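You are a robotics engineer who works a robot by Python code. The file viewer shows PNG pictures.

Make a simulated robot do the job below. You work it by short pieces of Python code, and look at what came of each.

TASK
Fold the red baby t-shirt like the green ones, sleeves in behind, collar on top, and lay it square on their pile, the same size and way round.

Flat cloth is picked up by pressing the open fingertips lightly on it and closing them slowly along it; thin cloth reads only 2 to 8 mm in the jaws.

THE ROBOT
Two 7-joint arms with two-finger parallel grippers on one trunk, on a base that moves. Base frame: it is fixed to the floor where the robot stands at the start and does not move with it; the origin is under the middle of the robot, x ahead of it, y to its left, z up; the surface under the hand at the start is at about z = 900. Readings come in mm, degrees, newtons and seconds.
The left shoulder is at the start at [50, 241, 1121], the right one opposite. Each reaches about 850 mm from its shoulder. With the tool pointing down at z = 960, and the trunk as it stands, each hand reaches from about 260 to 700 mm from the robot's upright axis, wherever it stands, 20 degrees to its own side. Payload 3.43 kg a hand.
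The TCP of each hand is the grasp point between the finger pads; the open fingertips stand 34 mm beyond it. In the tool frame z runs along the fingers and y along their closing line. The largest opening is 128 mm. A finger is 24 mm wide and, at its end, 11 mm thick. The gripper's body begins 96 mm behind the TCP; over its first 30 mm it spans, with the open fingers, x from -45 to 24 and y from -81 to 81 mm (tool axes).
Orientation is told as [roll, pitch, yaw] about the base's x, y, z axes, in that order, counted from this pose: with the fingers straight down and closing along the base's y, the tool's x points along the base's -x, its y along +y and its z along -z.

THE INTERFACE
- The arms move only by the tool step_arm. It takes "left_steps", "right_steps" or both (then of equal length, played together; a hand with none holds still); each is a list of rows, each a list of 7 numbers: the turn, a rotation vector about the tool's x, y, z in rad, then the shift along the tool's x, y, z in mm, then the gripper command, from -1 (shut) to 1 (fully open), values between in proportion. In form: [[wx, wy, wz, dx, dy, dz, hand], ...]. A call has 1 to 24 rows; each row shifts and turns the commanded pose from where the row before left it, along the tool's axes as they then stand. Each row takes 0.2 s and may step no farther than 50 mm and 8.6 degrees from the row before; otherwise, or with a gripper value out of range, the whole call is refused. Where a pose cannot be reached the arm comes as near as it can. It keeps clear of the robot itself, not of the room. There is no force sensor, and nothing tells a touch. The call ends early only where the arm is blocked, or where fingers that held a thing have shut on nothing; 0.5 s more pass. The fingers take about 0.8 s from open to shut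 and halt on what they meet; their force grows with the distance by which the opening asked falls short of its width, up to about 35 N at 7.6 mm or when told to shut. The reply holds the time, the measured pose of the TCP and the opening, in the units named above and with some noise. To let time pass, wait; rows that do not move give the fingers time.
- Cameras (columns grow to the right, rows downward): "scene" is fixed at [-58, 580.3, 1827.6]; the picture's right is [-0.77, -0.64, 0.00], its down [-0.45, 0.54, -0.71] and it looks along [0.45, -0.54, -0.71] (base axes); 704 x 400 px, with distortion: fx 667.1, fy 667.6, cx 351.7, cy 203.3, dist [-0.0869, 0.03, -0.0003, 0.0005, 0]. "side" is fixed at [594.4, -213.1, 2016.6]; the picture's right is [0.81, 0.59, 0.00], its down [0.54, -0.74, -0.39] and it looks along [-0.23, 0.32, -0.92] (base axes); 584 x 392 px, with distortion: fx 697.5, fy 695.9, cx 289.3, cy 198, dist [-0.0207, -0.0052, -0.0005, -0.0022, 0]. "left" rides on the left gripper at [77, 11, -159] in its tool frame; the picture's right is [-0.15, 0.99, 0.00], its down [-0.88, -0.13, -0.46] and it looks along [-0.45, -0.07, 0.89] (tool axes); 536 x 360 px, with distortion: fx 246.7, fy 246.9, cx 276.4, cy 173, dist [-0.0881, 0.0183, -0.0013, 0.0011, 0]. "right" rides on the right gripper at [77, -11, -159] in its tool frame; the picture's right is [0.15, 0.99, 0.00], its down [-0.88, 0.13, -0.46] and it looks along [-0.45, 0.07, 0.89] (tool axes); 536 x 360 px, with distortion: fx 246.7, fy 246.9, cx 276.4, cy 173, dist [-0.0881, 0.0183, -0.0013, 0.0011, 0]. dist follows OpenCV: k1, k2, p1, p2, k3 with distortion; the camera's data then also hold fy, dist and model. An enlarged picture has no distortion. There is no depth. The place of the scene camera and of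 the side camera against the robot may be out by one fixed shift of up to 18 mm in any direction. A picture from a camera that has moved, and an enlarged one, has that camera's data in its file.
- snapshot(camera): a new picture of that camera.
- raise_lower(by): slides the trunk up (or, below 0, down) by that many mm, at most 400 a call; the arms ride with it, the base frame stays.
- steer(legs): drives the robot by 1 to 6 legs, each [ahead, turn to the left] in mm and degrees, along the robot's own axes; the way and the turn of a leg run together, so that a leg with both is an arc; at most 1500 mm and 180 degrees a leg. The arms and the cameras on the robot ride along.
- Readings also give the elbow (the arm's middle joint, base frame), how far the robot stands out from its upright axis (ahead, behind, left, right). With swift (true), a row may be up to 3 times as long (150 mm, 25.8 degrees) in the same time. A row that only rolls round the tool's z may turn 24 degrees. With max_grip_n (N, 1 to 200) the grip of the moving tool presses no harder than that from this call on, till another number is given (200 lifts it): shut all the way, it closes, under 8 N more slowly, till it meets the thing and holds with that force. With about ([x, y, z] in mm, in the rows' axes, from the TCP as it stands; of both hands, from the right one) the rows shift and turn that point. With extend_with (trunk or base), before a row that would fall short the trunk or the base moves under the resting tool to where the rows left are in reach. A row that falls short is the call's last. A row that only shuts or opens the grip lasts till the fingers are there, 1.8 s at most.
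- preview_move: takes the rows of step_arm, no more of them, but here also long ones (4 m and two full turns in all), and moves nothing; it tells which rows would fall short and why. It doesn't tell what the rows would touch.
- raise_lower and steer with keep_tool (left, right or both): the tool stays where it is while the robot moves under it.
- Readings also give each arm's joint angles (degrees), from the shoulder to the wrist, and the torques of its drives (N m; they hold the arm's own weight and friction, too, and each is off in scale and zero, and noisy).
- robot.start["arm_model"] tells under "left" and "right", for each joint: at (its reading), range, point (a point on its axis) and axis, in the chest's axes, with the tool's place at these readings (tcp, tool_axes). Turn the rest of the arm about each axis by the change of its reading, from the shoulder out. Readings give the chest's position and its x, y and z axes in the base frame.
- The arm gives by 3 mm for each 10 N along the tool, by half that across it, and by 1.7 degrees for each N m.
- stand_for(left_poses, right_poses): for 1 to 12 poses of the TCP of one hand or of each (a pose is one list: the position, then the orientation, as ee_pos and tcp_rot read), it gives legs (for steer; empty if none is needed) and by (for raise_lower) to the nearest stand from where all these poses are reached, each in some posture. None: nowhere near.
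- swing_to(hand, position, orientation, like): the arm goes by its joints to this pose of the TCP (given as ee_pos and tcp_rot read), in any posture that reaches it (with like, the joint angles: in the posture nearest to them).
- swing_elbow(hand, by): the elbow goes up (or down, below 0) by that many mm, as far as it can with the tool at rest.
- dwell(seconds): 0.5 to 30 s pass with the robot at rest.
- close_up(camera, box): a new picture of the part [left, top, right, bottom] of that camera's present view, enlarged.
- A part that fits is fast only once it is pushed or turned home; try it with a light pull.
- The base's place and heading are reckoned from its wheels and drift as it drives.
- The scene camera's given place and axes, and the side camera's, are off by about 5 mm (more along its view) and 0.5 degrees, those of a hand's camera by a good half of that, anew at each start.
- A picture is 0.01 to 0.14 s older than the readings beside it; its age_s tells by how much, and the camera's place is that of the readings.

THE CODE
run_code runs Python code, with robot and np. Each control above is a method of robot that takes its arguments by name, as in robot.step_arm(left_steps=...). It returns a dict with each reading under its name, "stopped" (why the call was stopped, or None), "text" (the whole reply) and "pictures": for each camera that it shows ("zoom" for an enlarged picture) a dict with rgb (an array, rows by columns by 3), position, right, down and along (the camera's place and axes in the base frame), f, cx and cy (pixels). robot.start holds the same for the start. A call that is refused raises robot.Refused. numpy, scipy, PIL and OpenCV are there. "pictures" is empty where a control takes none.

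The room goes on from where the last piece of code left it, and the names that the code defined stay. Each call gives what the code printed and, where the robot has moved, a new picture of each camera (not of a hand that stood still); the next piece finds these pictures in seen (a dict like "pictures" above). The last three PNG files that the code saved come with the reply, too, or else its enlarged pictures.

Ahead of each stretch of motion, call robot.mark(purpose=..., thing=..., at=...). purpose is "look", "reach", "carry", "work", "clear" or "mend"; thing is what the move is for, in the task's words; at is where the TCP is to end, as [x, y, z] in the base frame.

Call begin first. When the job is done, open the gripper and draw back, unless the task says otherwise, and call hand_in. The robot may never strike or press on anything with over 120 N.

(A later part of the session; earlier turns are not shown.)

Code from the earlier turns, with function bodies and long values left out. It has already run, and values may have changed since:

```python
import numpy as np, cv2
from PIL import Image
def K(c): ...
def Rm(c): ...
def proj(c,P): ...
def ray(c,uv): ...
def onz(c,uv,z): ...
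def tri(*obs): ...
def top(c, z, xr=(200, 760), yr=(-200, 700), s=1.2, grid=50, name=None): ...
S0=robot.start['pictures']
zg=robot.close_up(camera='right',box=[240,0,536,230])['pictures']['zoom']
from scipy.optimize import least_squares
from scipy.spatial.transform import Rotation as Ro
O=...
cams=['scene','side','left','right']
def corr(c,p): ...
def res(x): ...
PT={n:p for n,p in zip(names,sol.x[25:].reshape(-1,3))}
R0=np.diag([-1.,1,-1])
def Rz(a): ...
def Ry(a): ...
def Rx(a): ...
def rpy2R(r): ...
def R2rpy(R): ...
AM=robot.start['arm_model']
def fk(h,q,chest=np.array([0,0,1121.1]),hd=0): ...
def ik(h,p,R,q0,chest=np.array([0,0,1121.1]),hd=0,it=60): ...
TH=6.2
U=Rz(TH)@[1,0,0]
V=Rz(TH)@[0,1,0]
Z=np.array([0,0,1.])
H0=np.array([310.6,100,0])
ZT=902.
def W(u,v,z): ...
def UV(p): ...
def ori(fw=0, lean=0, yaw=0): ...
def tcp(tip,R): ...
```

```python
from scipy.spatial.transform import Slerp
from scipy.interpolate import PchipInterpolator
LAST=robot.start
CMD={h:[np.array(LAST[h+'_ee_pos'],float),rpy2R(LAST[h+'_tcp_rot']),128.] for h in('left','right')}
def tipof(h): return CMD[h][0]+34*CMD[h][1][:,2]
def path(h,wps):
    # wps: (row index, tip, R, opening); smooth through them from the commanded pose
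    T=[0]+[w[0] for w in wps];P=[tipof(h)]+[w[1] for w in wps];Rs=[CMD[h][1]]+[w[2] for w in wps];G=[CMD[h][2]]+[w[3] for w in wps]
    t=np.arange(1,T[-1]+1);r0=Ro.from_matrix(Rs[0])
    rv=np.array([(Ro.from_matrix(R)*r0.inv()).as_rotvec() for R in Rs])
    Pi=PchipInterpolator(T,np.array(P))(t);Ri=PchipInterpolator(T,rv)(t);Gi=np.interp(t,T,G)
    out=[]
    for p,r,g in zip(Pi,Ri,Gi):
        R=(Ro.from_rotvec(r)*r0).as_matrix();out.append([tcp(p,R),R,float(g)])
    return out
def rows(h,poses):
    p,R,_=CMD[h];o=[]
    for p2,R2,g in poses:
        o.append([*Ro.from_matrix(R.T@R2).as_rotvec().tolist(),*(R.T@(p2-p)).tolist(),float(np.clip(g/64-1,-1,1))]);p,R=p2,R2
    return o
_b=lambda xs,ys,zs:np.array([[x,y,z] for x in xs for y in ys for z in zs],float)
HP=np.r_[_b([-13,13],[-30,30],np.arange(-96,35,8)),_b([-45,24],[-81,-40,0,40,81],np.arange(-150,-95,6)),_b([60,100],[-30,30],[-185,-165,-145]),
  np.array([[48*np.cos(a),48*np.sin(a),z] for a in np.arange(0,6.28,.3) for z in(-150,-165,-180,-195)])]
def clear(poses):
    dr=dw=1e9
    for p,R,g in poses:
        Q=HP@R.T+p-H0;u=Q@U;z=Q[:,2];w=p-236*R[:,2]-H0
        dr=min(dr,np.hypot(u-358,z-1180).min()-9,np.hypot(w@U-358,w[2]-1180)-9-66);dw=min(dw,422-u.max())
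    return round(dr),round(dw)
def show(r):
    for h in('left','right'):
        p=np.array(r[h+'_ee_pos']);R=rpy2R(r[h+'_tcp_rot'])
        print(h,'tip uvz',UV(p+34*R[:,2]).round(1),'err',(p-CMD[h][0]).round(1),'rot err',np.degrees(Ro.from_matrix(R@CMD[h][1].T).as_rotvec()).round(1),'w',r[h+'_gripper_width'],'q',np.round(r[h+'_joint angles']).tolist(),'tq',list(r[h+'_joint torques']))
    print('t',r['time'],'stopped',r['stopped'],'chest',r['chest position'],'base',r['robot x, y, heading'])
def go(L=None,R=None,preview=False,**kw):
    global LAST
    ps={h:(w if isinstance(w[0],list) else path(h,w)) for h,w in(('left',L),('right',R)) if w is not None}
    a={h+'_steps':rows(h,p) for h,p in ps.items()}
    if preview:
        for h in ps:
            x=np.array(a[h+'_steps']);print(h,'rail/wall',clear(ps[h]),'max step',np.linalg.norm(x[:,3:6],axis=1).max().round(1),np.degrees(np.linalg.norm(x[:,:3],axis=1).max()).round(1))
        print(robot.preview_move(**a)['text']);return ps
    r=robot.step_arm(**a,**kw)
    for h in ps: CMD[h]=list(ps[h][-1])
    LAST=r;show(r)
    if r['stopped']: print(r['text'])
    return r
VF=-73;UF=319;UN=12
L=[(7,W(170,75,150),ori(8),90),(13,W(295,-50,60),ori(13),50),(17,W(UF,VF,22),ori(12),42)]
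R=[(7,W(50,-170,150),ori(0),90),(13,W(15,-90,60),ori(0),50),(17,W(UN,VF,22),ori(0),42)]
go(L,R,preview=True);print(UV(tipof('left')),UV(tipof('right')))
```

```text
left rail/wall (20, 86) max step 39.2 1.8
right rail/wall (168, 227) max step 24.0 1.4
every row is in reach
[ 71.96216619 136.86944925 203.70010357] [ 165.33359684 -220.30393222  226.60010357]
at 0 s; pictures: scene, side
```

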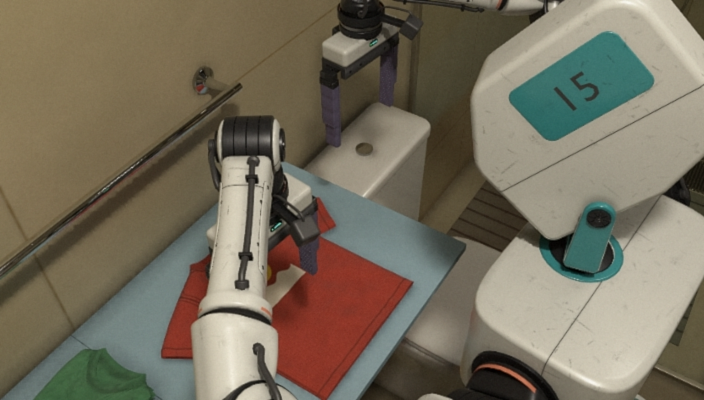

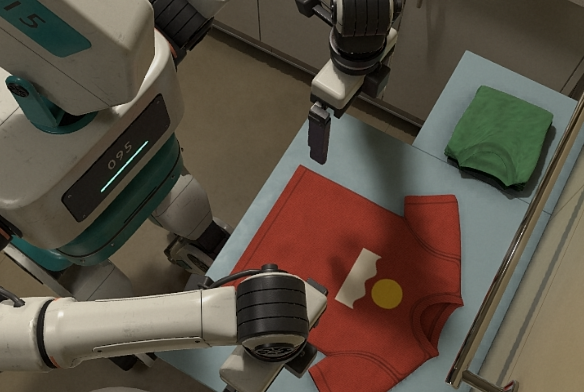

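```python
VF=-75
L=[(7,W(170,75,150),ori(8),90),(13,W(295,-50,60),ori(13),50),(17,W(UF,VF,22),ori(12),42)]
R=[(7,W(50,-170,150),ori(0),90),(13,W(15,-90,60),ori(0),50),(17,W(UN,VF,22),ori(0),42)]
robot.mark(purpose='reach',thing='red t-shirt, right fold line at shoulder and hem',at=tcp(W(UF,VF,0),ori(12)).tolist())
r=go(L,R)
```

```text
left tip uvz [319.  -75.4  21.2] err [-0.1 -0.5 -0.9] rot err [ 0.1 -0.2  0.1] w 41.9 q [111.0, 2.0, -122.0, 52.0, 116.0, -73.0, 50.0] tq [12.05, 0.78, 2.84, -2.38, -0.24, 0.19, -0.03]
right tip uvz [ 12.1 -75.5  21.9] err [ 0.1 -0.5 -0.1] rot err [ 0.  -0.2 -0. ] w 41.9 q [138.0, 0.0, -121.0, 107.0, -43.0, 57.0, -108.0] tq [10.2, 4.19, 3.51, -4.52, 0.05, 0.1, 0.0]
t 3.8 stopped None chest [0.2, -0.0, 1121.8] base [-0.2, -0.1, -0.0]
at 4 s; pictures: scene, right, left, side
```

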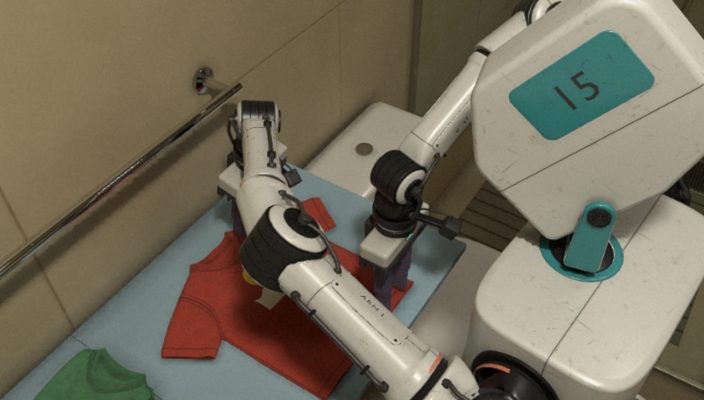

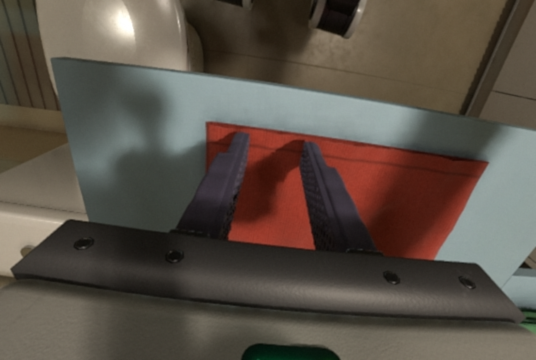

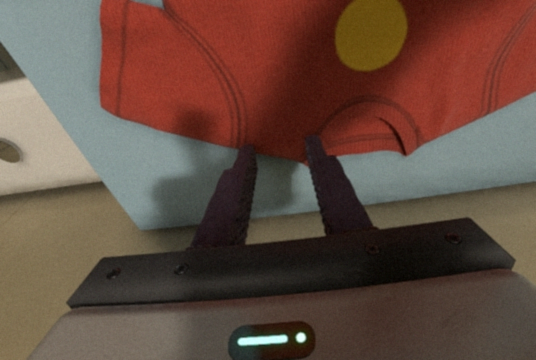

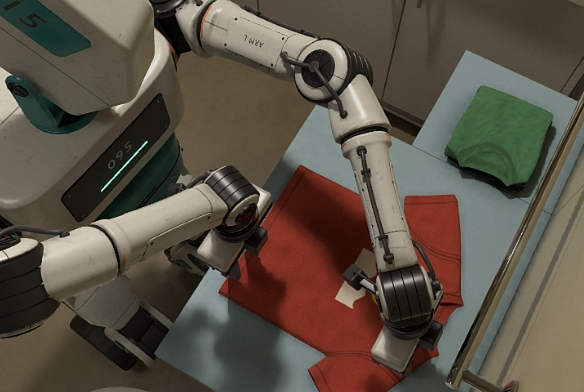

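```python
S1=dict(seen)
ya=robot.close_up(camera='right',box=[180,95,345,205])['pictures']['zoom']
yb=robot.close_up(camera='left',box=[215,75,425,205])['pictures']['zoom']
yc=robot.close_up(camera='side',box=[140,210,410,392])['pictures']['zoom']
```

```text
at 4 s; pictures: 024_zoom.png, 025_zoom.png, 026_zoom.png
```

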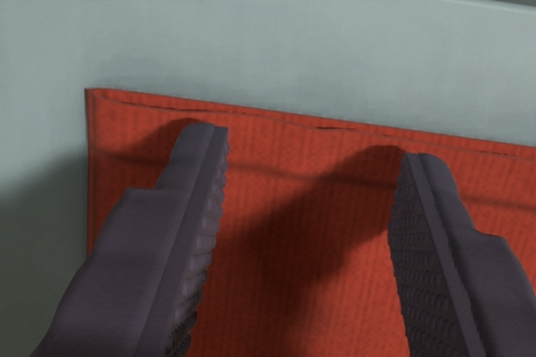

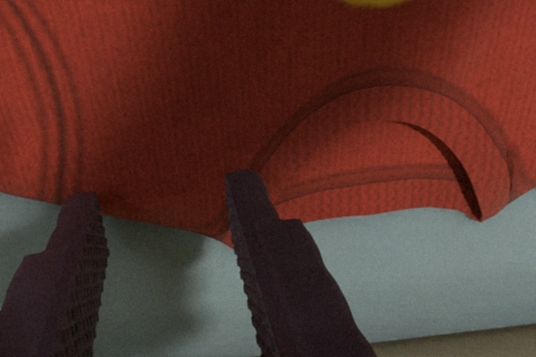

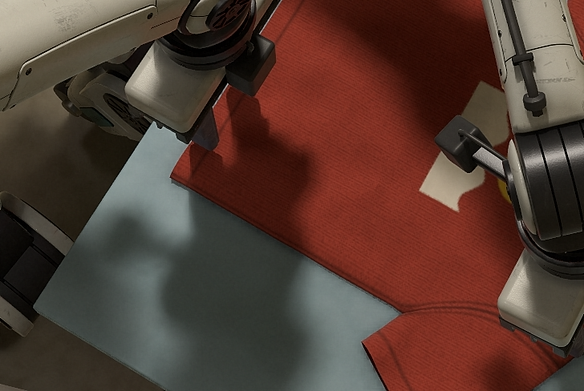

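```python
def corr(c,p):
    c=dict(c);B=Rm(c).T;R=Ro.from_rotvec(B@p[3:]).as_matrix()
    c['position']=np.array(c['position'])+B@p[:3]
    for k in('right','down','along'): c[k]=R@np.array(c[k])
    return c
O['hemR'][1].extend([('right',ya,(86,89)),('side',yc,(170,179))])
O['hemL'][1].append(('right',S1['right'],(489,162)))
O['tabNR'][1].extend([('right',S1['right'],(52,57)),('side',yc,(33,309))])
O['colL'][1].append(('left',yb,(482,220)))
O['sun'][1].append(('left',S1['left'],(371,32)))
O['slR_tip']=('s',[('right',zg,(91,242)),('left',S1['left'],(100,107))])
O['pitR']=('s',[('right',zg,(160,198)),('side',yc,(401,313))])
O['tabFR']=('t',[('right',zg,(53,341)),('left',S1['left'],(140,230))])
names=list(O)
P0=np.array([tri(*[(c,uv) for _,c,uv in O[n][1]])[0] for n in names])
def res(x):
    cp={k:x[6*i:6*i+6] for i,k in enumerate(cams)};zt=x[24];P=x[25:].reshape(-1,3);r=[]
    for n,p in zip(names,P):
        for k,c,uv in O[n][1]:
            cc=corr(c,cp[k]); e=(proj(cc,p)-uv)/c['f']*np.linalg.norm(p-cc['position'])
            r+=list(e/(1.0 if k in('left','right') else 1.3))
        if O[n][0]=='s': r.append((p[2]-zt-2)/1.0)
        if O[n][0]=='t': r.append((p[2]-zt)/0.7)
    for k in cams:
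        fx=k in('scene','side')
        r+=list(cp[k][:3]/(10 if fx else 2.))+list(cp[k][3:]/np.radians(0.5 if fx else 0.3))
    r.append((zt-900)/6)
    return np.array(r)
sol=least_squares(res,np.r_[np.zeros(24),900,P0.ravel()],loss='soft_l1')
CP={k:sol.x[6*i:6*i+6] for i,k in enumerate(cams)}
for k in cams: print(k,CP[k][:3].round(1),np.degrees(CP[k][3:]).round(2))
print('zt',sol.x[24],'rms',np.sqrt(np.mean(sol.fun**2)), 'sd',np.sqrt(np.linalg.inv(sol.jac.T@sol.jac)[24,24]))
PT={n:p for n,p in zip(names,sol.x[25:].reshape(-1,3))}
for n in names: print(n,UV(PT[n]).round(1))
```

```text
scene [-3.2  8.4  1.6] [ 0.14 -0.14  0.48]
side [0.4 5.8 3.4] [ 0.06  0.05 -0.09]
left [-0.3 -0.  -2.4] [ 0.43 -0.89 -0.39]
right [-0.3 -0.1  3.5] [ 0.19  0.08 -0.04]
zt 903.9924817873584 rms 0.7689534582091504 sd 2.747790784191288
slL_tip [258.  215.6   4.6]
slL_low [185.3 170.2   5. ]
pitL [201.1 133.8   4. ]
hemL [ -1.4 133.3   3.3]
hemR [  -0.7 -139.3    4.4]
tabNR [ -37.3 -270.6    1.3]
seamwall [418.7 265.5   1.7]
sun [238.   -1.1   5.9]
prL [167.9  49.2   5.1]
prR [168.1 -52.2   4. ]
slR_low [ 186.9 -172.6    4. ]
colR [353.3 -48.6   4. ]
colL [353.4  44.7   3.4]
gcn [243.7 258.4  26.7]
gcf [329.6 262.   31.5]
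rail [ 356.2 -146.5  276.1]
stNL [148.  502.7   1.8]
slR_tip [ 259.4 -220.2    4.4]
pitR [ 199.3 -138.8    3.9]
tabFR [ 421.7 -270.3    1.8]
at 4 s; pictures: none, as the robot has not moved
```

```python
VF=-76.5
r=go([(3,W(UF,VF,6),ori(12),42),(5,W(UF,VF,2.5),ori(12),42)],[(3,W(UN-1,VF,4),ori(0),42),(5,W(UN-1,VF,0),ori(0),42)])
```

```text
left tip uvz [319.1 -76.4   2.9] err [-0.1  0.1  0.3] rot err [ 0.1 -0.3  0.1] w 41.9 q [109.0, 2.0, -122.0, 53.0, 115.0, -71.0, 50.0] tq [10.59, 0.49, 2.88, -2.48, -0.07, 0.09, -0.08]
right tip uvz [ 11.  -76.2   0.9] err [-0.2  0.3  0.9] rot err [ 0.  -0.2  0. ] w 41.9 q [136.0, -1.0, -122.0, 108.0, -46.0, 54.0, -106.0] tq [9.54, 3.29, 3.08, -3.65, 0.17, 0.05, -0.01]
t 5.2 stopped None chest [-0.2, -0.0, 1121.8] base [-0.2, -0.1, -0.0]
at 5 s; pictures: scene, right, left, side
```

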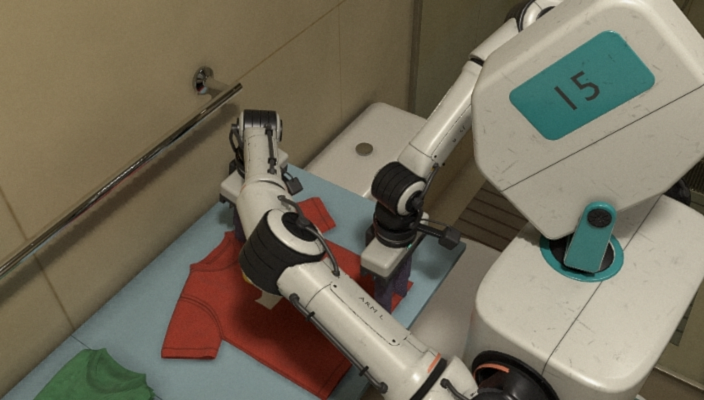

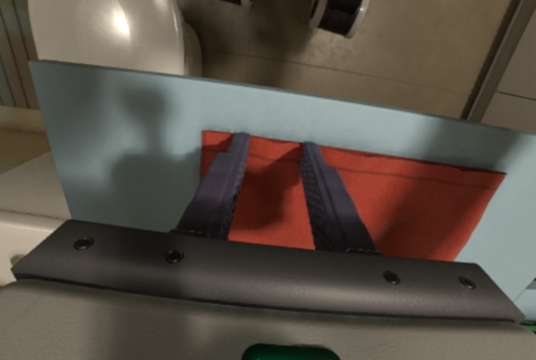

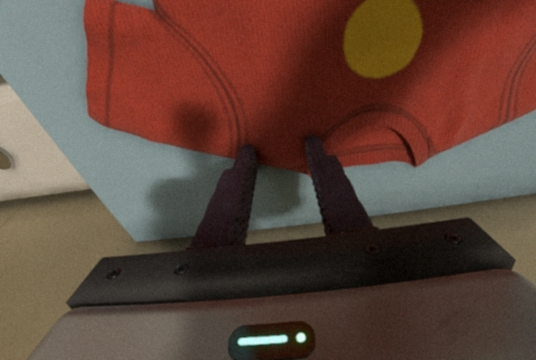

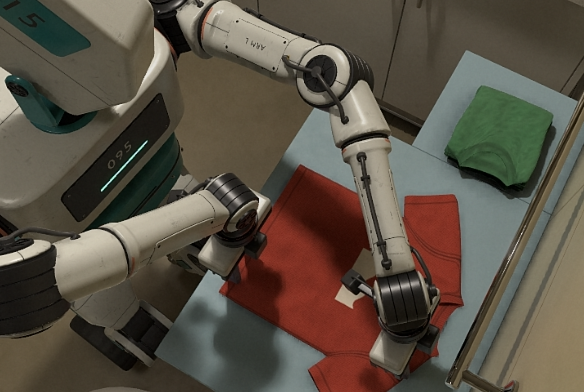

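```python
r=go([(1,W(UF,VF,0.5),ori(12),42)],[(1,W(UN-1,VF,-2),ori(0),42)])
_=robot.close_up(camera='right',box=[200,100,350,200]);_=robot.close_up(camera='left',box=[205,100,355,200])
```

```text
left tip uvz [319.1 -76.3   2.8] err [-0.2  0.1  2.2] rot err [ 0.1 -0.4  0.1] w 41.9 q [109.0, 2.0, -122.0, 53.0, 115.0, -71.0, 51.0] tq [9.66, 0.55, 2.4, -1.64, 0.07, 0.13, -0.01]
right tip uvz [ 10.9 -76.2   0.6] err [-0.3  0.3  2.6] rot err [ 0.  -0.3  0. ] w 41.9 q [136.0, -1.0, -123.0, 108.0, -46.0, 54.0, -106.0] tq [7.61, 2.02, 2.47, -3.28, 0.16, -0.29, 0.06]
t 5.5 stopped None chest [-0.6, -0.1, 1121.9] base [-0.2, -0.1, -0.0]
at 6 s; pictures: scene, side, 030_zoom.png, 031_zoom.png
```

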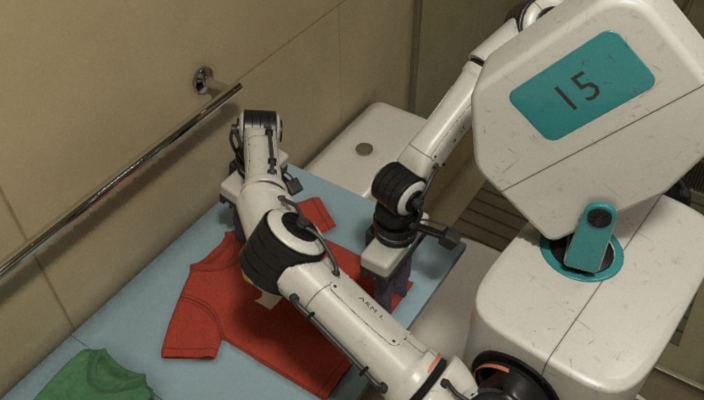

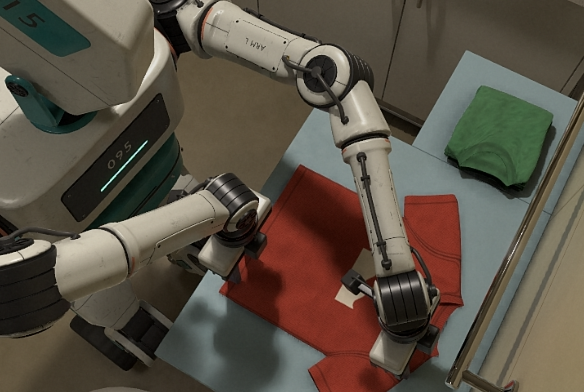

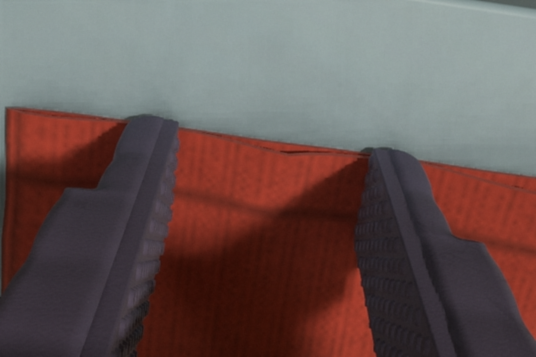

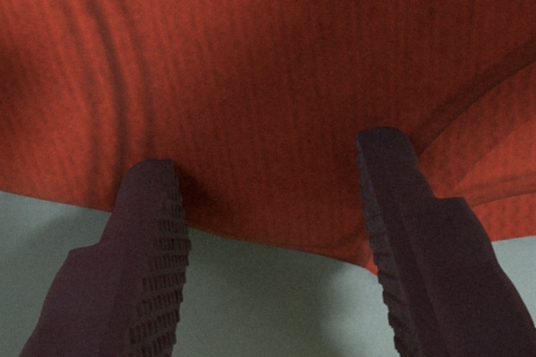

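```python
def pinch(h,shift,n=10,tail=3):
    p,R,g=CMD[h];o=[]
    for i in range(1,n+tail+1):
        o.append([p+np.array(shift)*np.clip((i-1)/n,0,1),R,g*max(0,1-i/n)])
    return o
robot.mark(purpose='reach',thing='red t-shirt, pinch the right fold line',at=(CMD['left'][0]+18*V).tolist())
r=go(pinch('left',18*V),pinch('right',18*V))
_=robot.close_up(camera='right',box=[200,100,350,200]);_=robot.close_up(camera='left',box=[205,100,355,200]);_=robot.close_up(camera='side',box=[200,160,480,392])
```

```text
left tip uvz [318.2 -59.8   2.8] err [-0.8 -1.2  2.2] rot err [-0.2 -0.2 -0. ] w 3.8 q [111.0, 5.0, -124.0, 56.0, 116.0, -69.0, 50.0] tq [9.97, 1.0, 1.6, -2.26, -0.31, -0.13, -0.09]
right tip uvz [ 11.2 -59.8   0.6] err [ 0.3 -1.   2.6] rot err [-0.4 -0.  -0.1] w 4.3 q [136.0, -4.0, -122.0, 105.0, -44.0, 54.0, -106.0] tq [8.01, 2.92, 2.97, -2.99, 0.29, -0.32, -0.01]
t 8.7 stopped None chest [-0.7, -0.3, 1121.0] base [-0.2, -0.1, -0.0]
at 9 s; pictures: scene, right, left, side, 034_zoom.png, 035_zoom.png, 036_zoom.png
```

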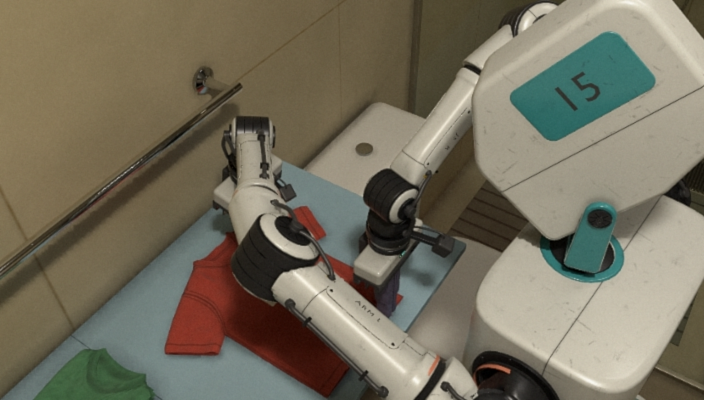

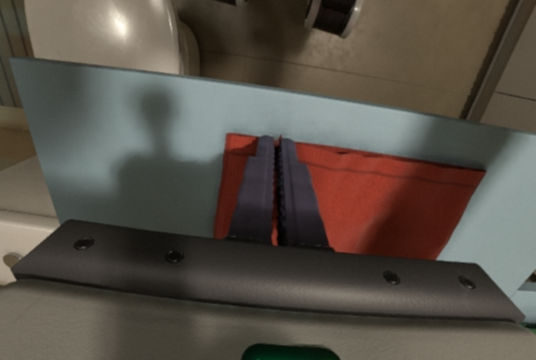

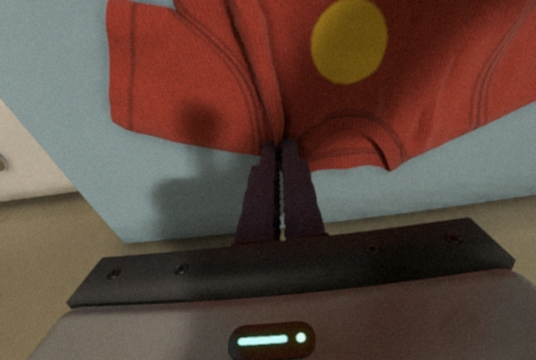

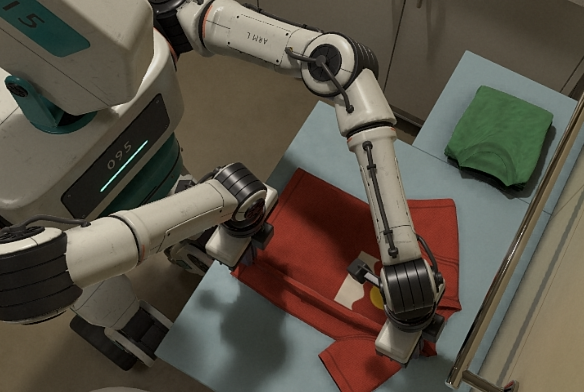

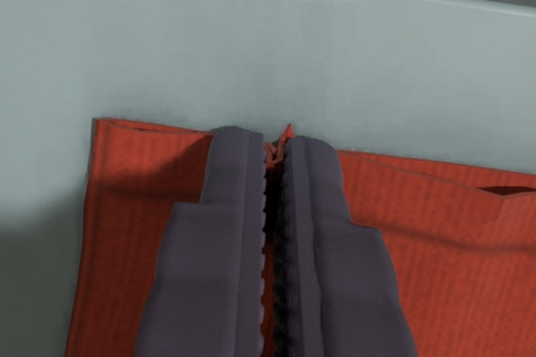

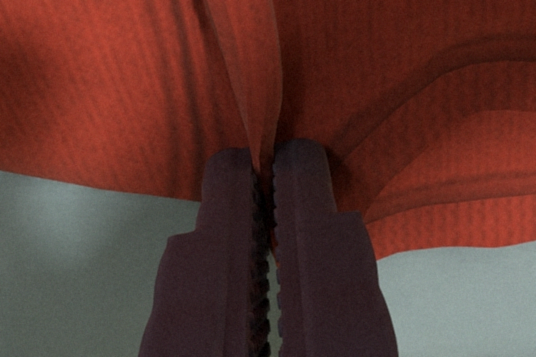

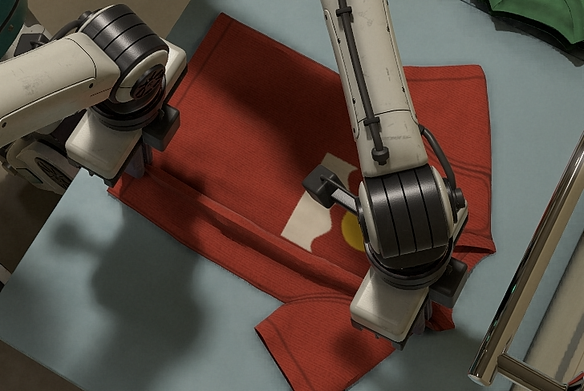

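```python
def both(wps,uf=UF,un=UN-1):
    L=[(i,W(uf,v,z+2),ori(12+8*min(1,max(z,0)/100),ln),g) for i,v,z,ln,g in wps]
    R=[(i,W(un,v,z),ori(0,ln),g) for i,v,z,ln,g in wps]
    return L,R
L,R=both([(2,-57,10,0,0),(6,-35,65,0,0),(11,15,125,0,0),(14,40,145,0,0)])
print(clear(path('left',L)))
robot.mark(purpose='work',thing='red t-shirt, fold the right side and sleeve in behind',at=tcp(W(UF,-85,10),ori(12)).tolist())
r=go(L,R)
_=robot.close_up(camera='side',box=[200,160,480,392]);_=robot.close_up(camera='scene',box=[140,150,440,400])
```

```text
(22, 87)
left tip uvz [318.6  40.7 146.6] err [-0.3  0.6 -0.3] rot err [ 0.1  0.4 -0.1] w 3.8 q [129.0, 21.0, -124.0, 70.0, 115.0, -74.0, 46.0] tq [10.58, -1.04, 3.52, -2.87, -0.34, 0.25, -0.13]
right tip uvz [ 11.   40.2 144.7] err [-0.   0.3 -0.3] rot err [-0.3  0.1 -0.1] w 4.1 q [142.0, -14.0, -107.0, 76.0, -33.0, 81.0, -110.0] tq [9.22, 7.24, 3.24, -5.5, 0.15, 0.25, -0.02]
t 11.9 stopped None chest [-0.0, 0.3, 1121.0] base [-0.2, -0.1, -0.0]
at 12 s; pictures: scene, right, left, side, 039_zoom.png, 040_zoom.png
```

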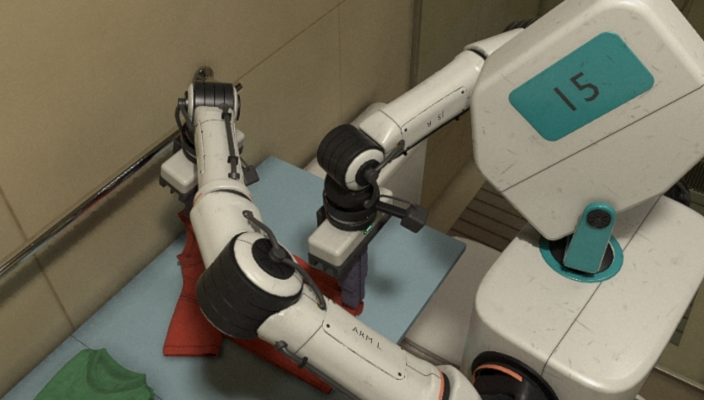

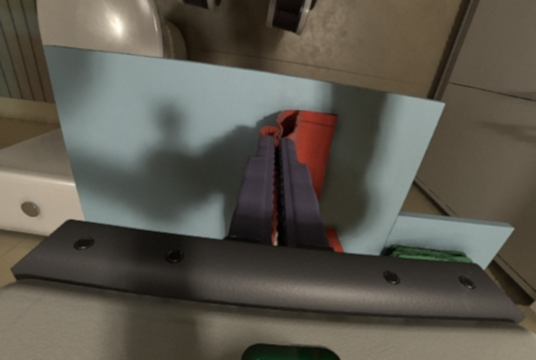

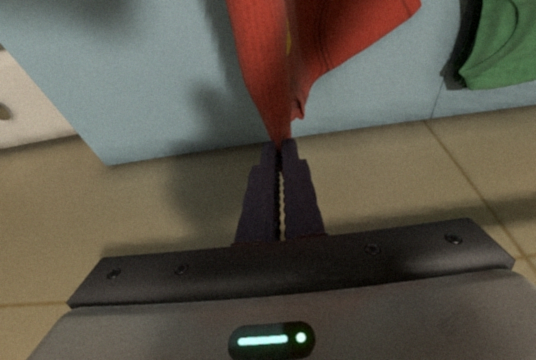

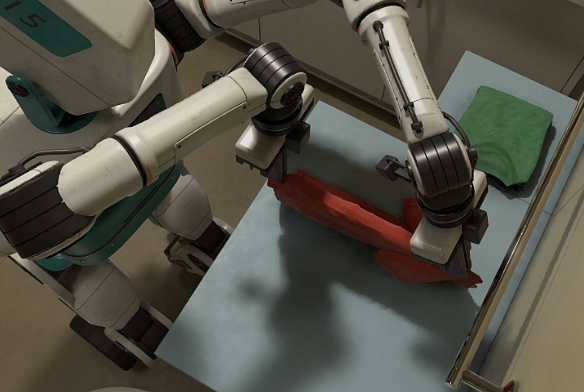

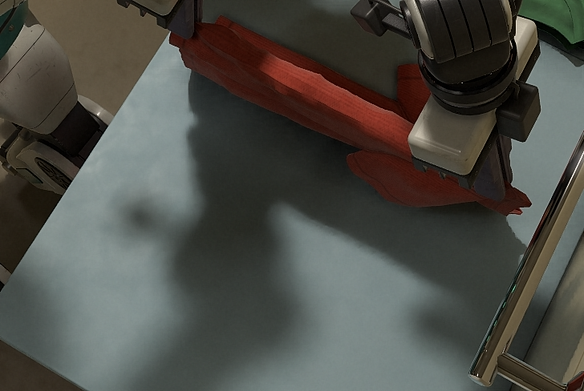

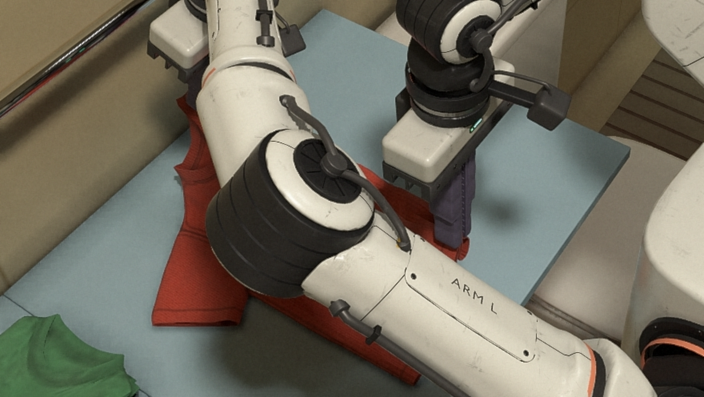

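```python
S2=dict(seen)
xa=robot.close_up(camera='left',box=[190,0,400,150])['pictures']['zoom'];xb=robot.close_up(camera='side',box=[350,210,490,304])['pictures']['zoom'];xc=robot.close_up(camera='right',box=[230,90,350,170])['pictures']['zoom']
```

```text
at 13 s; pictures: 042_zoom.png, 043_zoom.png, 044_zoom.png
```

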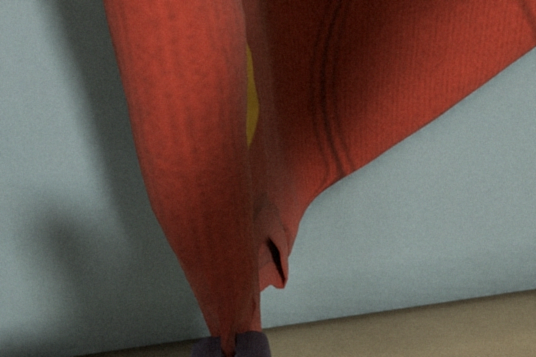

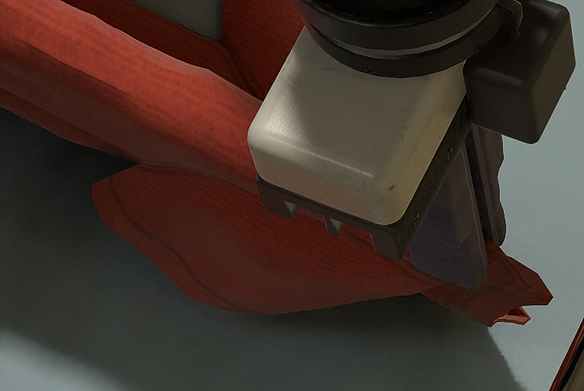

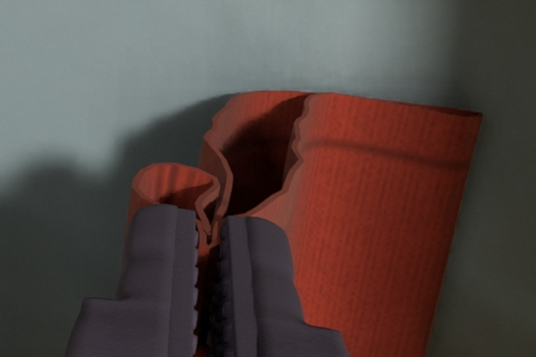

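```python
L,R=both([(3,20,130,0,0),(7,-20,84,0,0),(11,-55,42,0,0),(14,-79,16,0,0),(17,-92,7,0,0)])
print(clear(path('left',L)))
r=go(L,R)
_=robot.close_up(camera='side',box=[200,160,480,392]);_=robot.close_up(camera='right',box=[215,100,365,200]);_=robot.close_up(camera='left',box=[180,20,420,190])
```

```text
(23, 87)
left tip uvz [318.9 -91.7   8.7] err [-0.1  0.3 -0.3] rot err [-0.   0.1 -0.3] w 3.8 q [109.0, -0.0, -122.0, 50.0, 116.0, -72.0, 50.0] tq [11.63, 0.66, 2.98, -2.53, -0.29, 0.33, -0.05]
right tip uvz [ 11.1 -92.    6.7] err [ 0.1  0.2 -0.3] rot err [-0.2  0.1  0. ] w 4.1 q [137.0, 2.0, -123.0, 110.0, -46.0, 55.0, -108.0] tq [10.21, 3.47, 3.78, -4.27, 0.12, 0.31, 0.0]
t 16.6 stopped None chest [-0.1, 0.0, 1120.8] base [-0.2, -0.1, -0.0]
at 17 s; pictures: scene, right, left, side, 046_zoom.png, 047_zoom.png, 048_zoom.png
```

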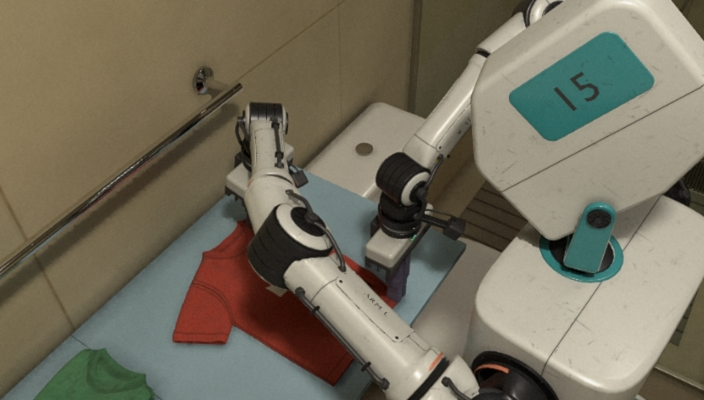

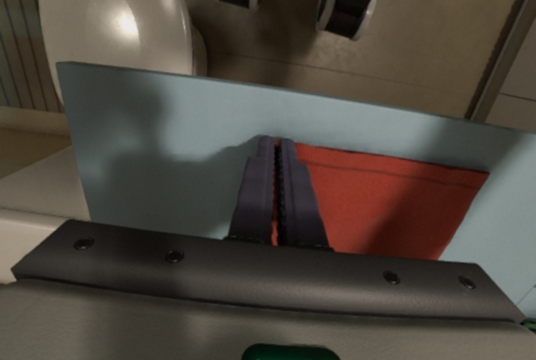

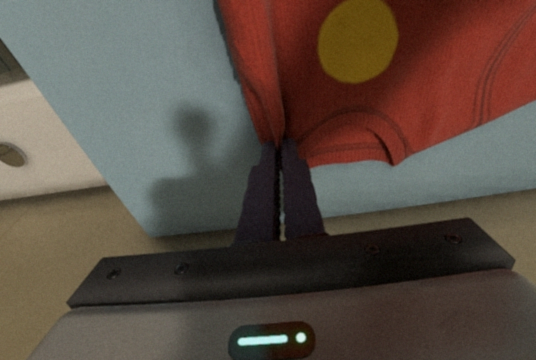

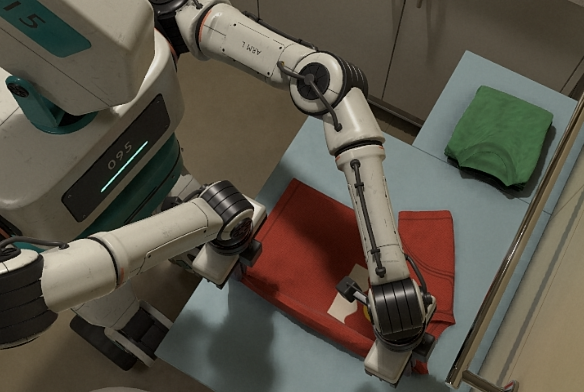

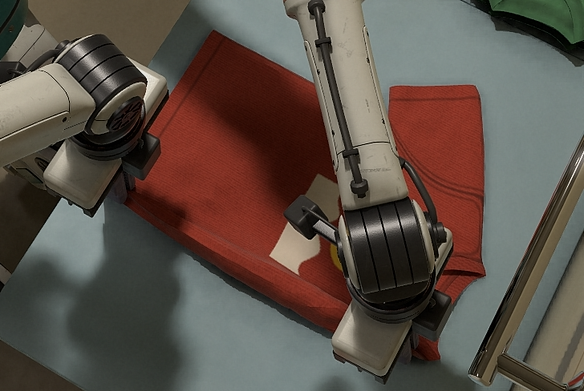

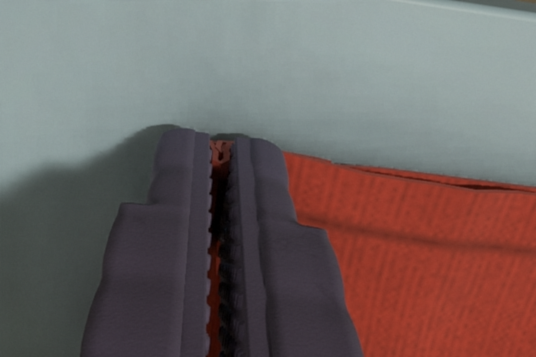

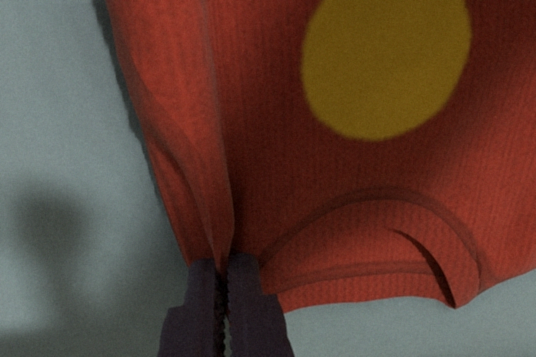

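```python
def tv(c,k,z=905,ur=(-50,430),vr=(-200,300),s=1.8,grid=20,name=None):
    c=corr(c,CP[k])
    us=ur[1]-np.arange(int((ur[1]-ur[0])*s))/s; vs=vr[1]-np.arange(int((vr[1]-vr[0])*s))/s
    A,B=np.meshgrid(us,vs,indexing='ij');P=H0+A[...,None]*U+B[...,None]*V+z*Z
    uv=proj(c,P).astype(np.float32)
    im=cv2.remap(np.ascontiguousarray(c['rgb']),uv[...,0],uv[...,1],cv2.INTER_CUBIC);ov=im.copy()
    for x in range(int(np.ceil(ur[0]/grid))*grid,ur[1]+1,grid):
        q=int(round((ur[1]-x)*s));cv2.line(ov,(0,q),(im.shape[1],q),(255,255,255),1)
        for m in(im,ov):cv2.putText(m,str(x),(2,q-2),0,0.35,(255,255,0),1)
    for y in range(int(np.ceil(vr[0]/grid))*grid,vr[1]+1,grid):
        q=int(round((vr[1]-y)*s));cv2.line(ov,(q,0),(q,im.shape[0]),(255,255,255),1)
        for m in(im,ov):cv2.putText(m,str(y),(q+1,10),0,0.33,(255,255,0),1)
    im=cv2.addWeighted(im,0.86,ov,0.14,0)
    if name: Image.fromarray(im).save(name)
    return im
tv(robot.close_up(camera='side',box=[190,150,490,392])['pictures']['zoom'],'side',name='a.png')
robot.mark(purpose='clear',thing='red t-shirt, right fold',at=tcp(W(UF,-118,8),ori(12)).tolist())
L,R=both([(1,-92,7,0,14),(2,-97,7,0,26),(3,-104,7,0,36),(4,-112,7,0,42),(6,-122,8,0,42)])
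r=go(L,R)
tv(robot.close_up(camera='side',box=[190,150,490,392])['pictures']['zoom'],'side',name='b.png');
```

```text
left tip uvz [ 319.  -122.2    9.8] err [ 0.1 -0.2 -0.2] rot err [-0.1  0.1  0.2] w 41.8 q [107.0, -6.0, -120.0, 42.0, 116.0, -75.0, 49.0] tq [11.54, 0.67, 2.54, -2.88, -0.23, 0.1, -0.1]
right tip uvz [  10.8 -122.1    7.2] err [-0.1 -0.  -0.8] rot err [-0.2  0.1  0. ] w 42.1 q [139.0, 6.0, -126.0, 114.0, -47.0, 54.0, -110.0] tq [9.8, 2.29, 3.23, -4.6, 0.12, 0.27, -0.02]
t 23.2 stopped None chest [0.1, 0.1, 1120.6] base [-0.2, -0.1, -0.0]
at 23 s; pictures: scene, right, left, side, a.png, b.png
```

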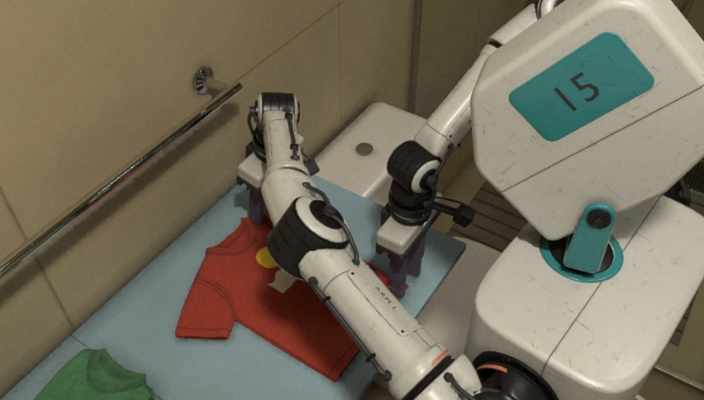

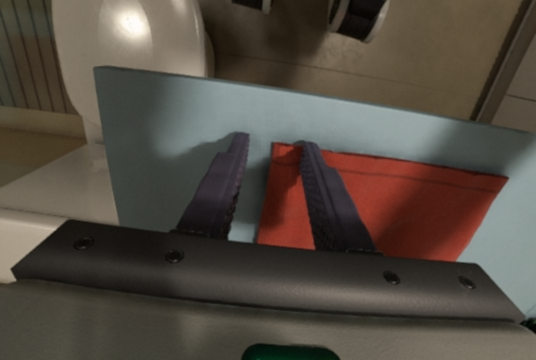

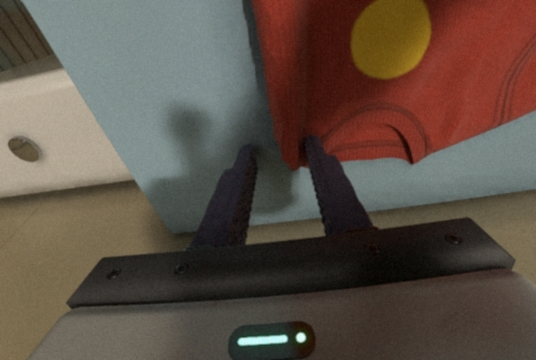

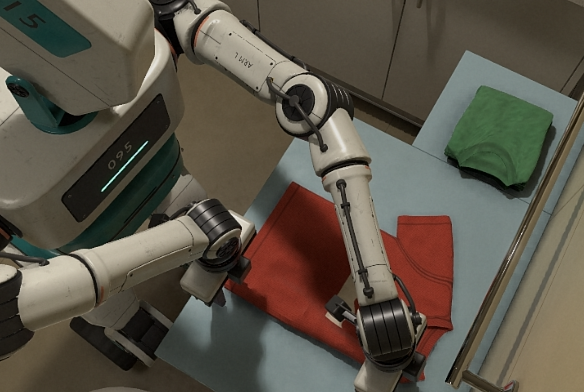

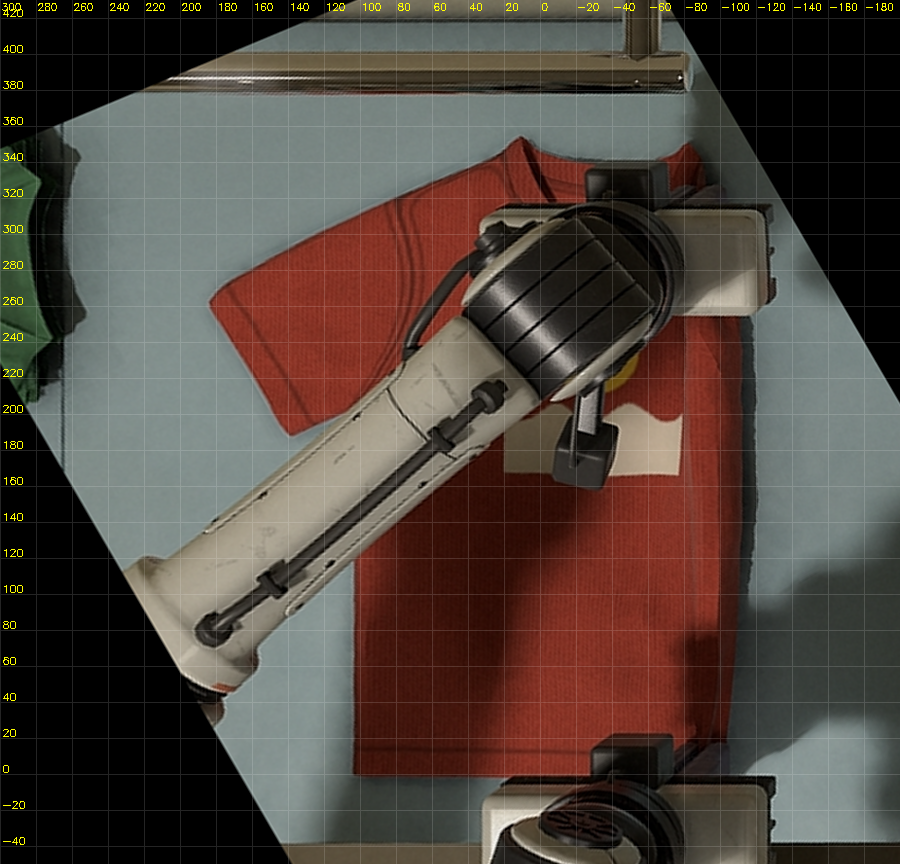

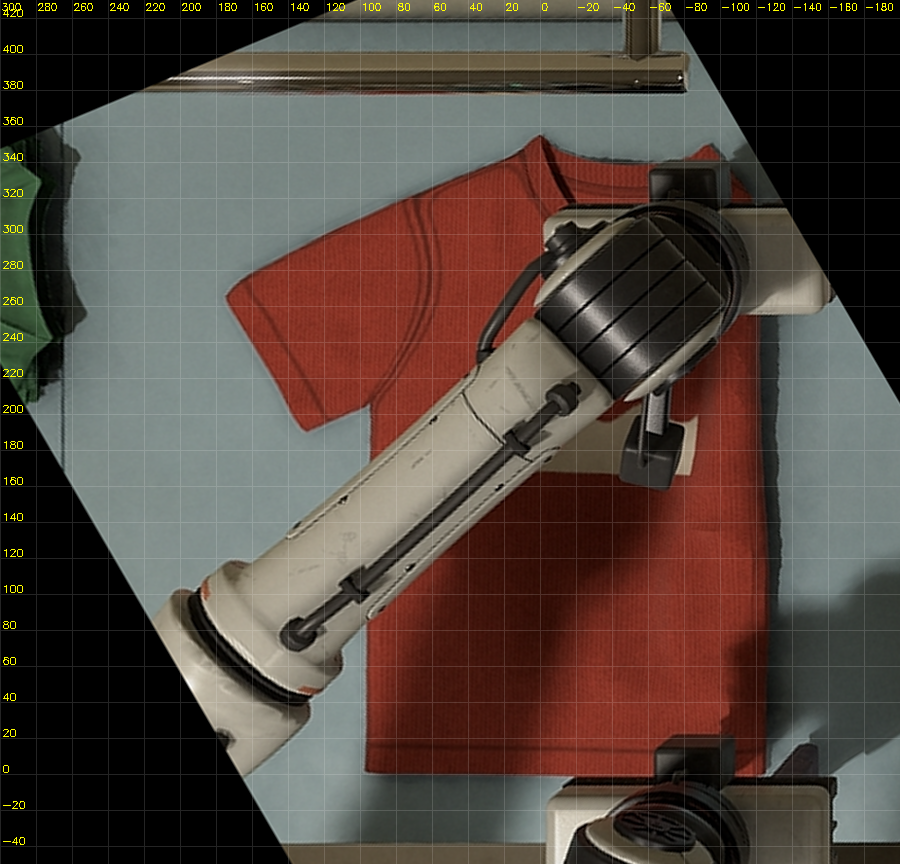

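```python
robot.mark(purpose='reach',thing='red t-shirt, left fold line at shoulder and hem',at=tcp(W(UF,21,2),ori(12)).tolist())
L,R=both([(2,-120,26,0,42),(6,-60,50,0,42),(10,10,36,0,42),(12,21,20,0,42)])
r=go(L,R)
S3=dict(seen)
a=tv(robot.close_up(camera='side',box=[190,150,490,392])['pictures']['zoom'],'side',name='a.png')
b=tv(robot.snapshot(camera='left')['pictures']['left'],'left',ur=(150,400),vr=(-160,200),s=2.5,name='b.png')
c=tv(robot.snapshot(camera='right')['pictures']['right'],'right',ur=(-40,120),vr=(-160,200),s=2.5,name='c.png')
```

```text
left tip uvz [318.4  21.1  21.8] err [-0.7 -0.1 -0.2] rot err [ 0.1 -0.2  0. ] w 41.8 q [115.0, 19.0, -123.0, 70.0, 111.0, -69.0, 50.0] tq [11.41, -0.87, 3.88, -2.26, -0.17, 0.21, 0.0]
right tip uvz [10.7 21.  20. ] err [-0.3  0.1 -0. ] rot err [-0.3  0.1 -0.1] w 42.1 q [118.0, -10.0, -101.0, 90.0, -62.0, 76.0, -93.0] tq [11.31, 4.07, 5.16, -3.18, -0.01, 0.05, 0.02]
t 26.8 stopped None chest [-0.0, 0.0, 1121.2] base [-0.2, -0.1, -0.0]
at 27 s; pictures: scene, right, left, side, a.png, b.png, c.png
```

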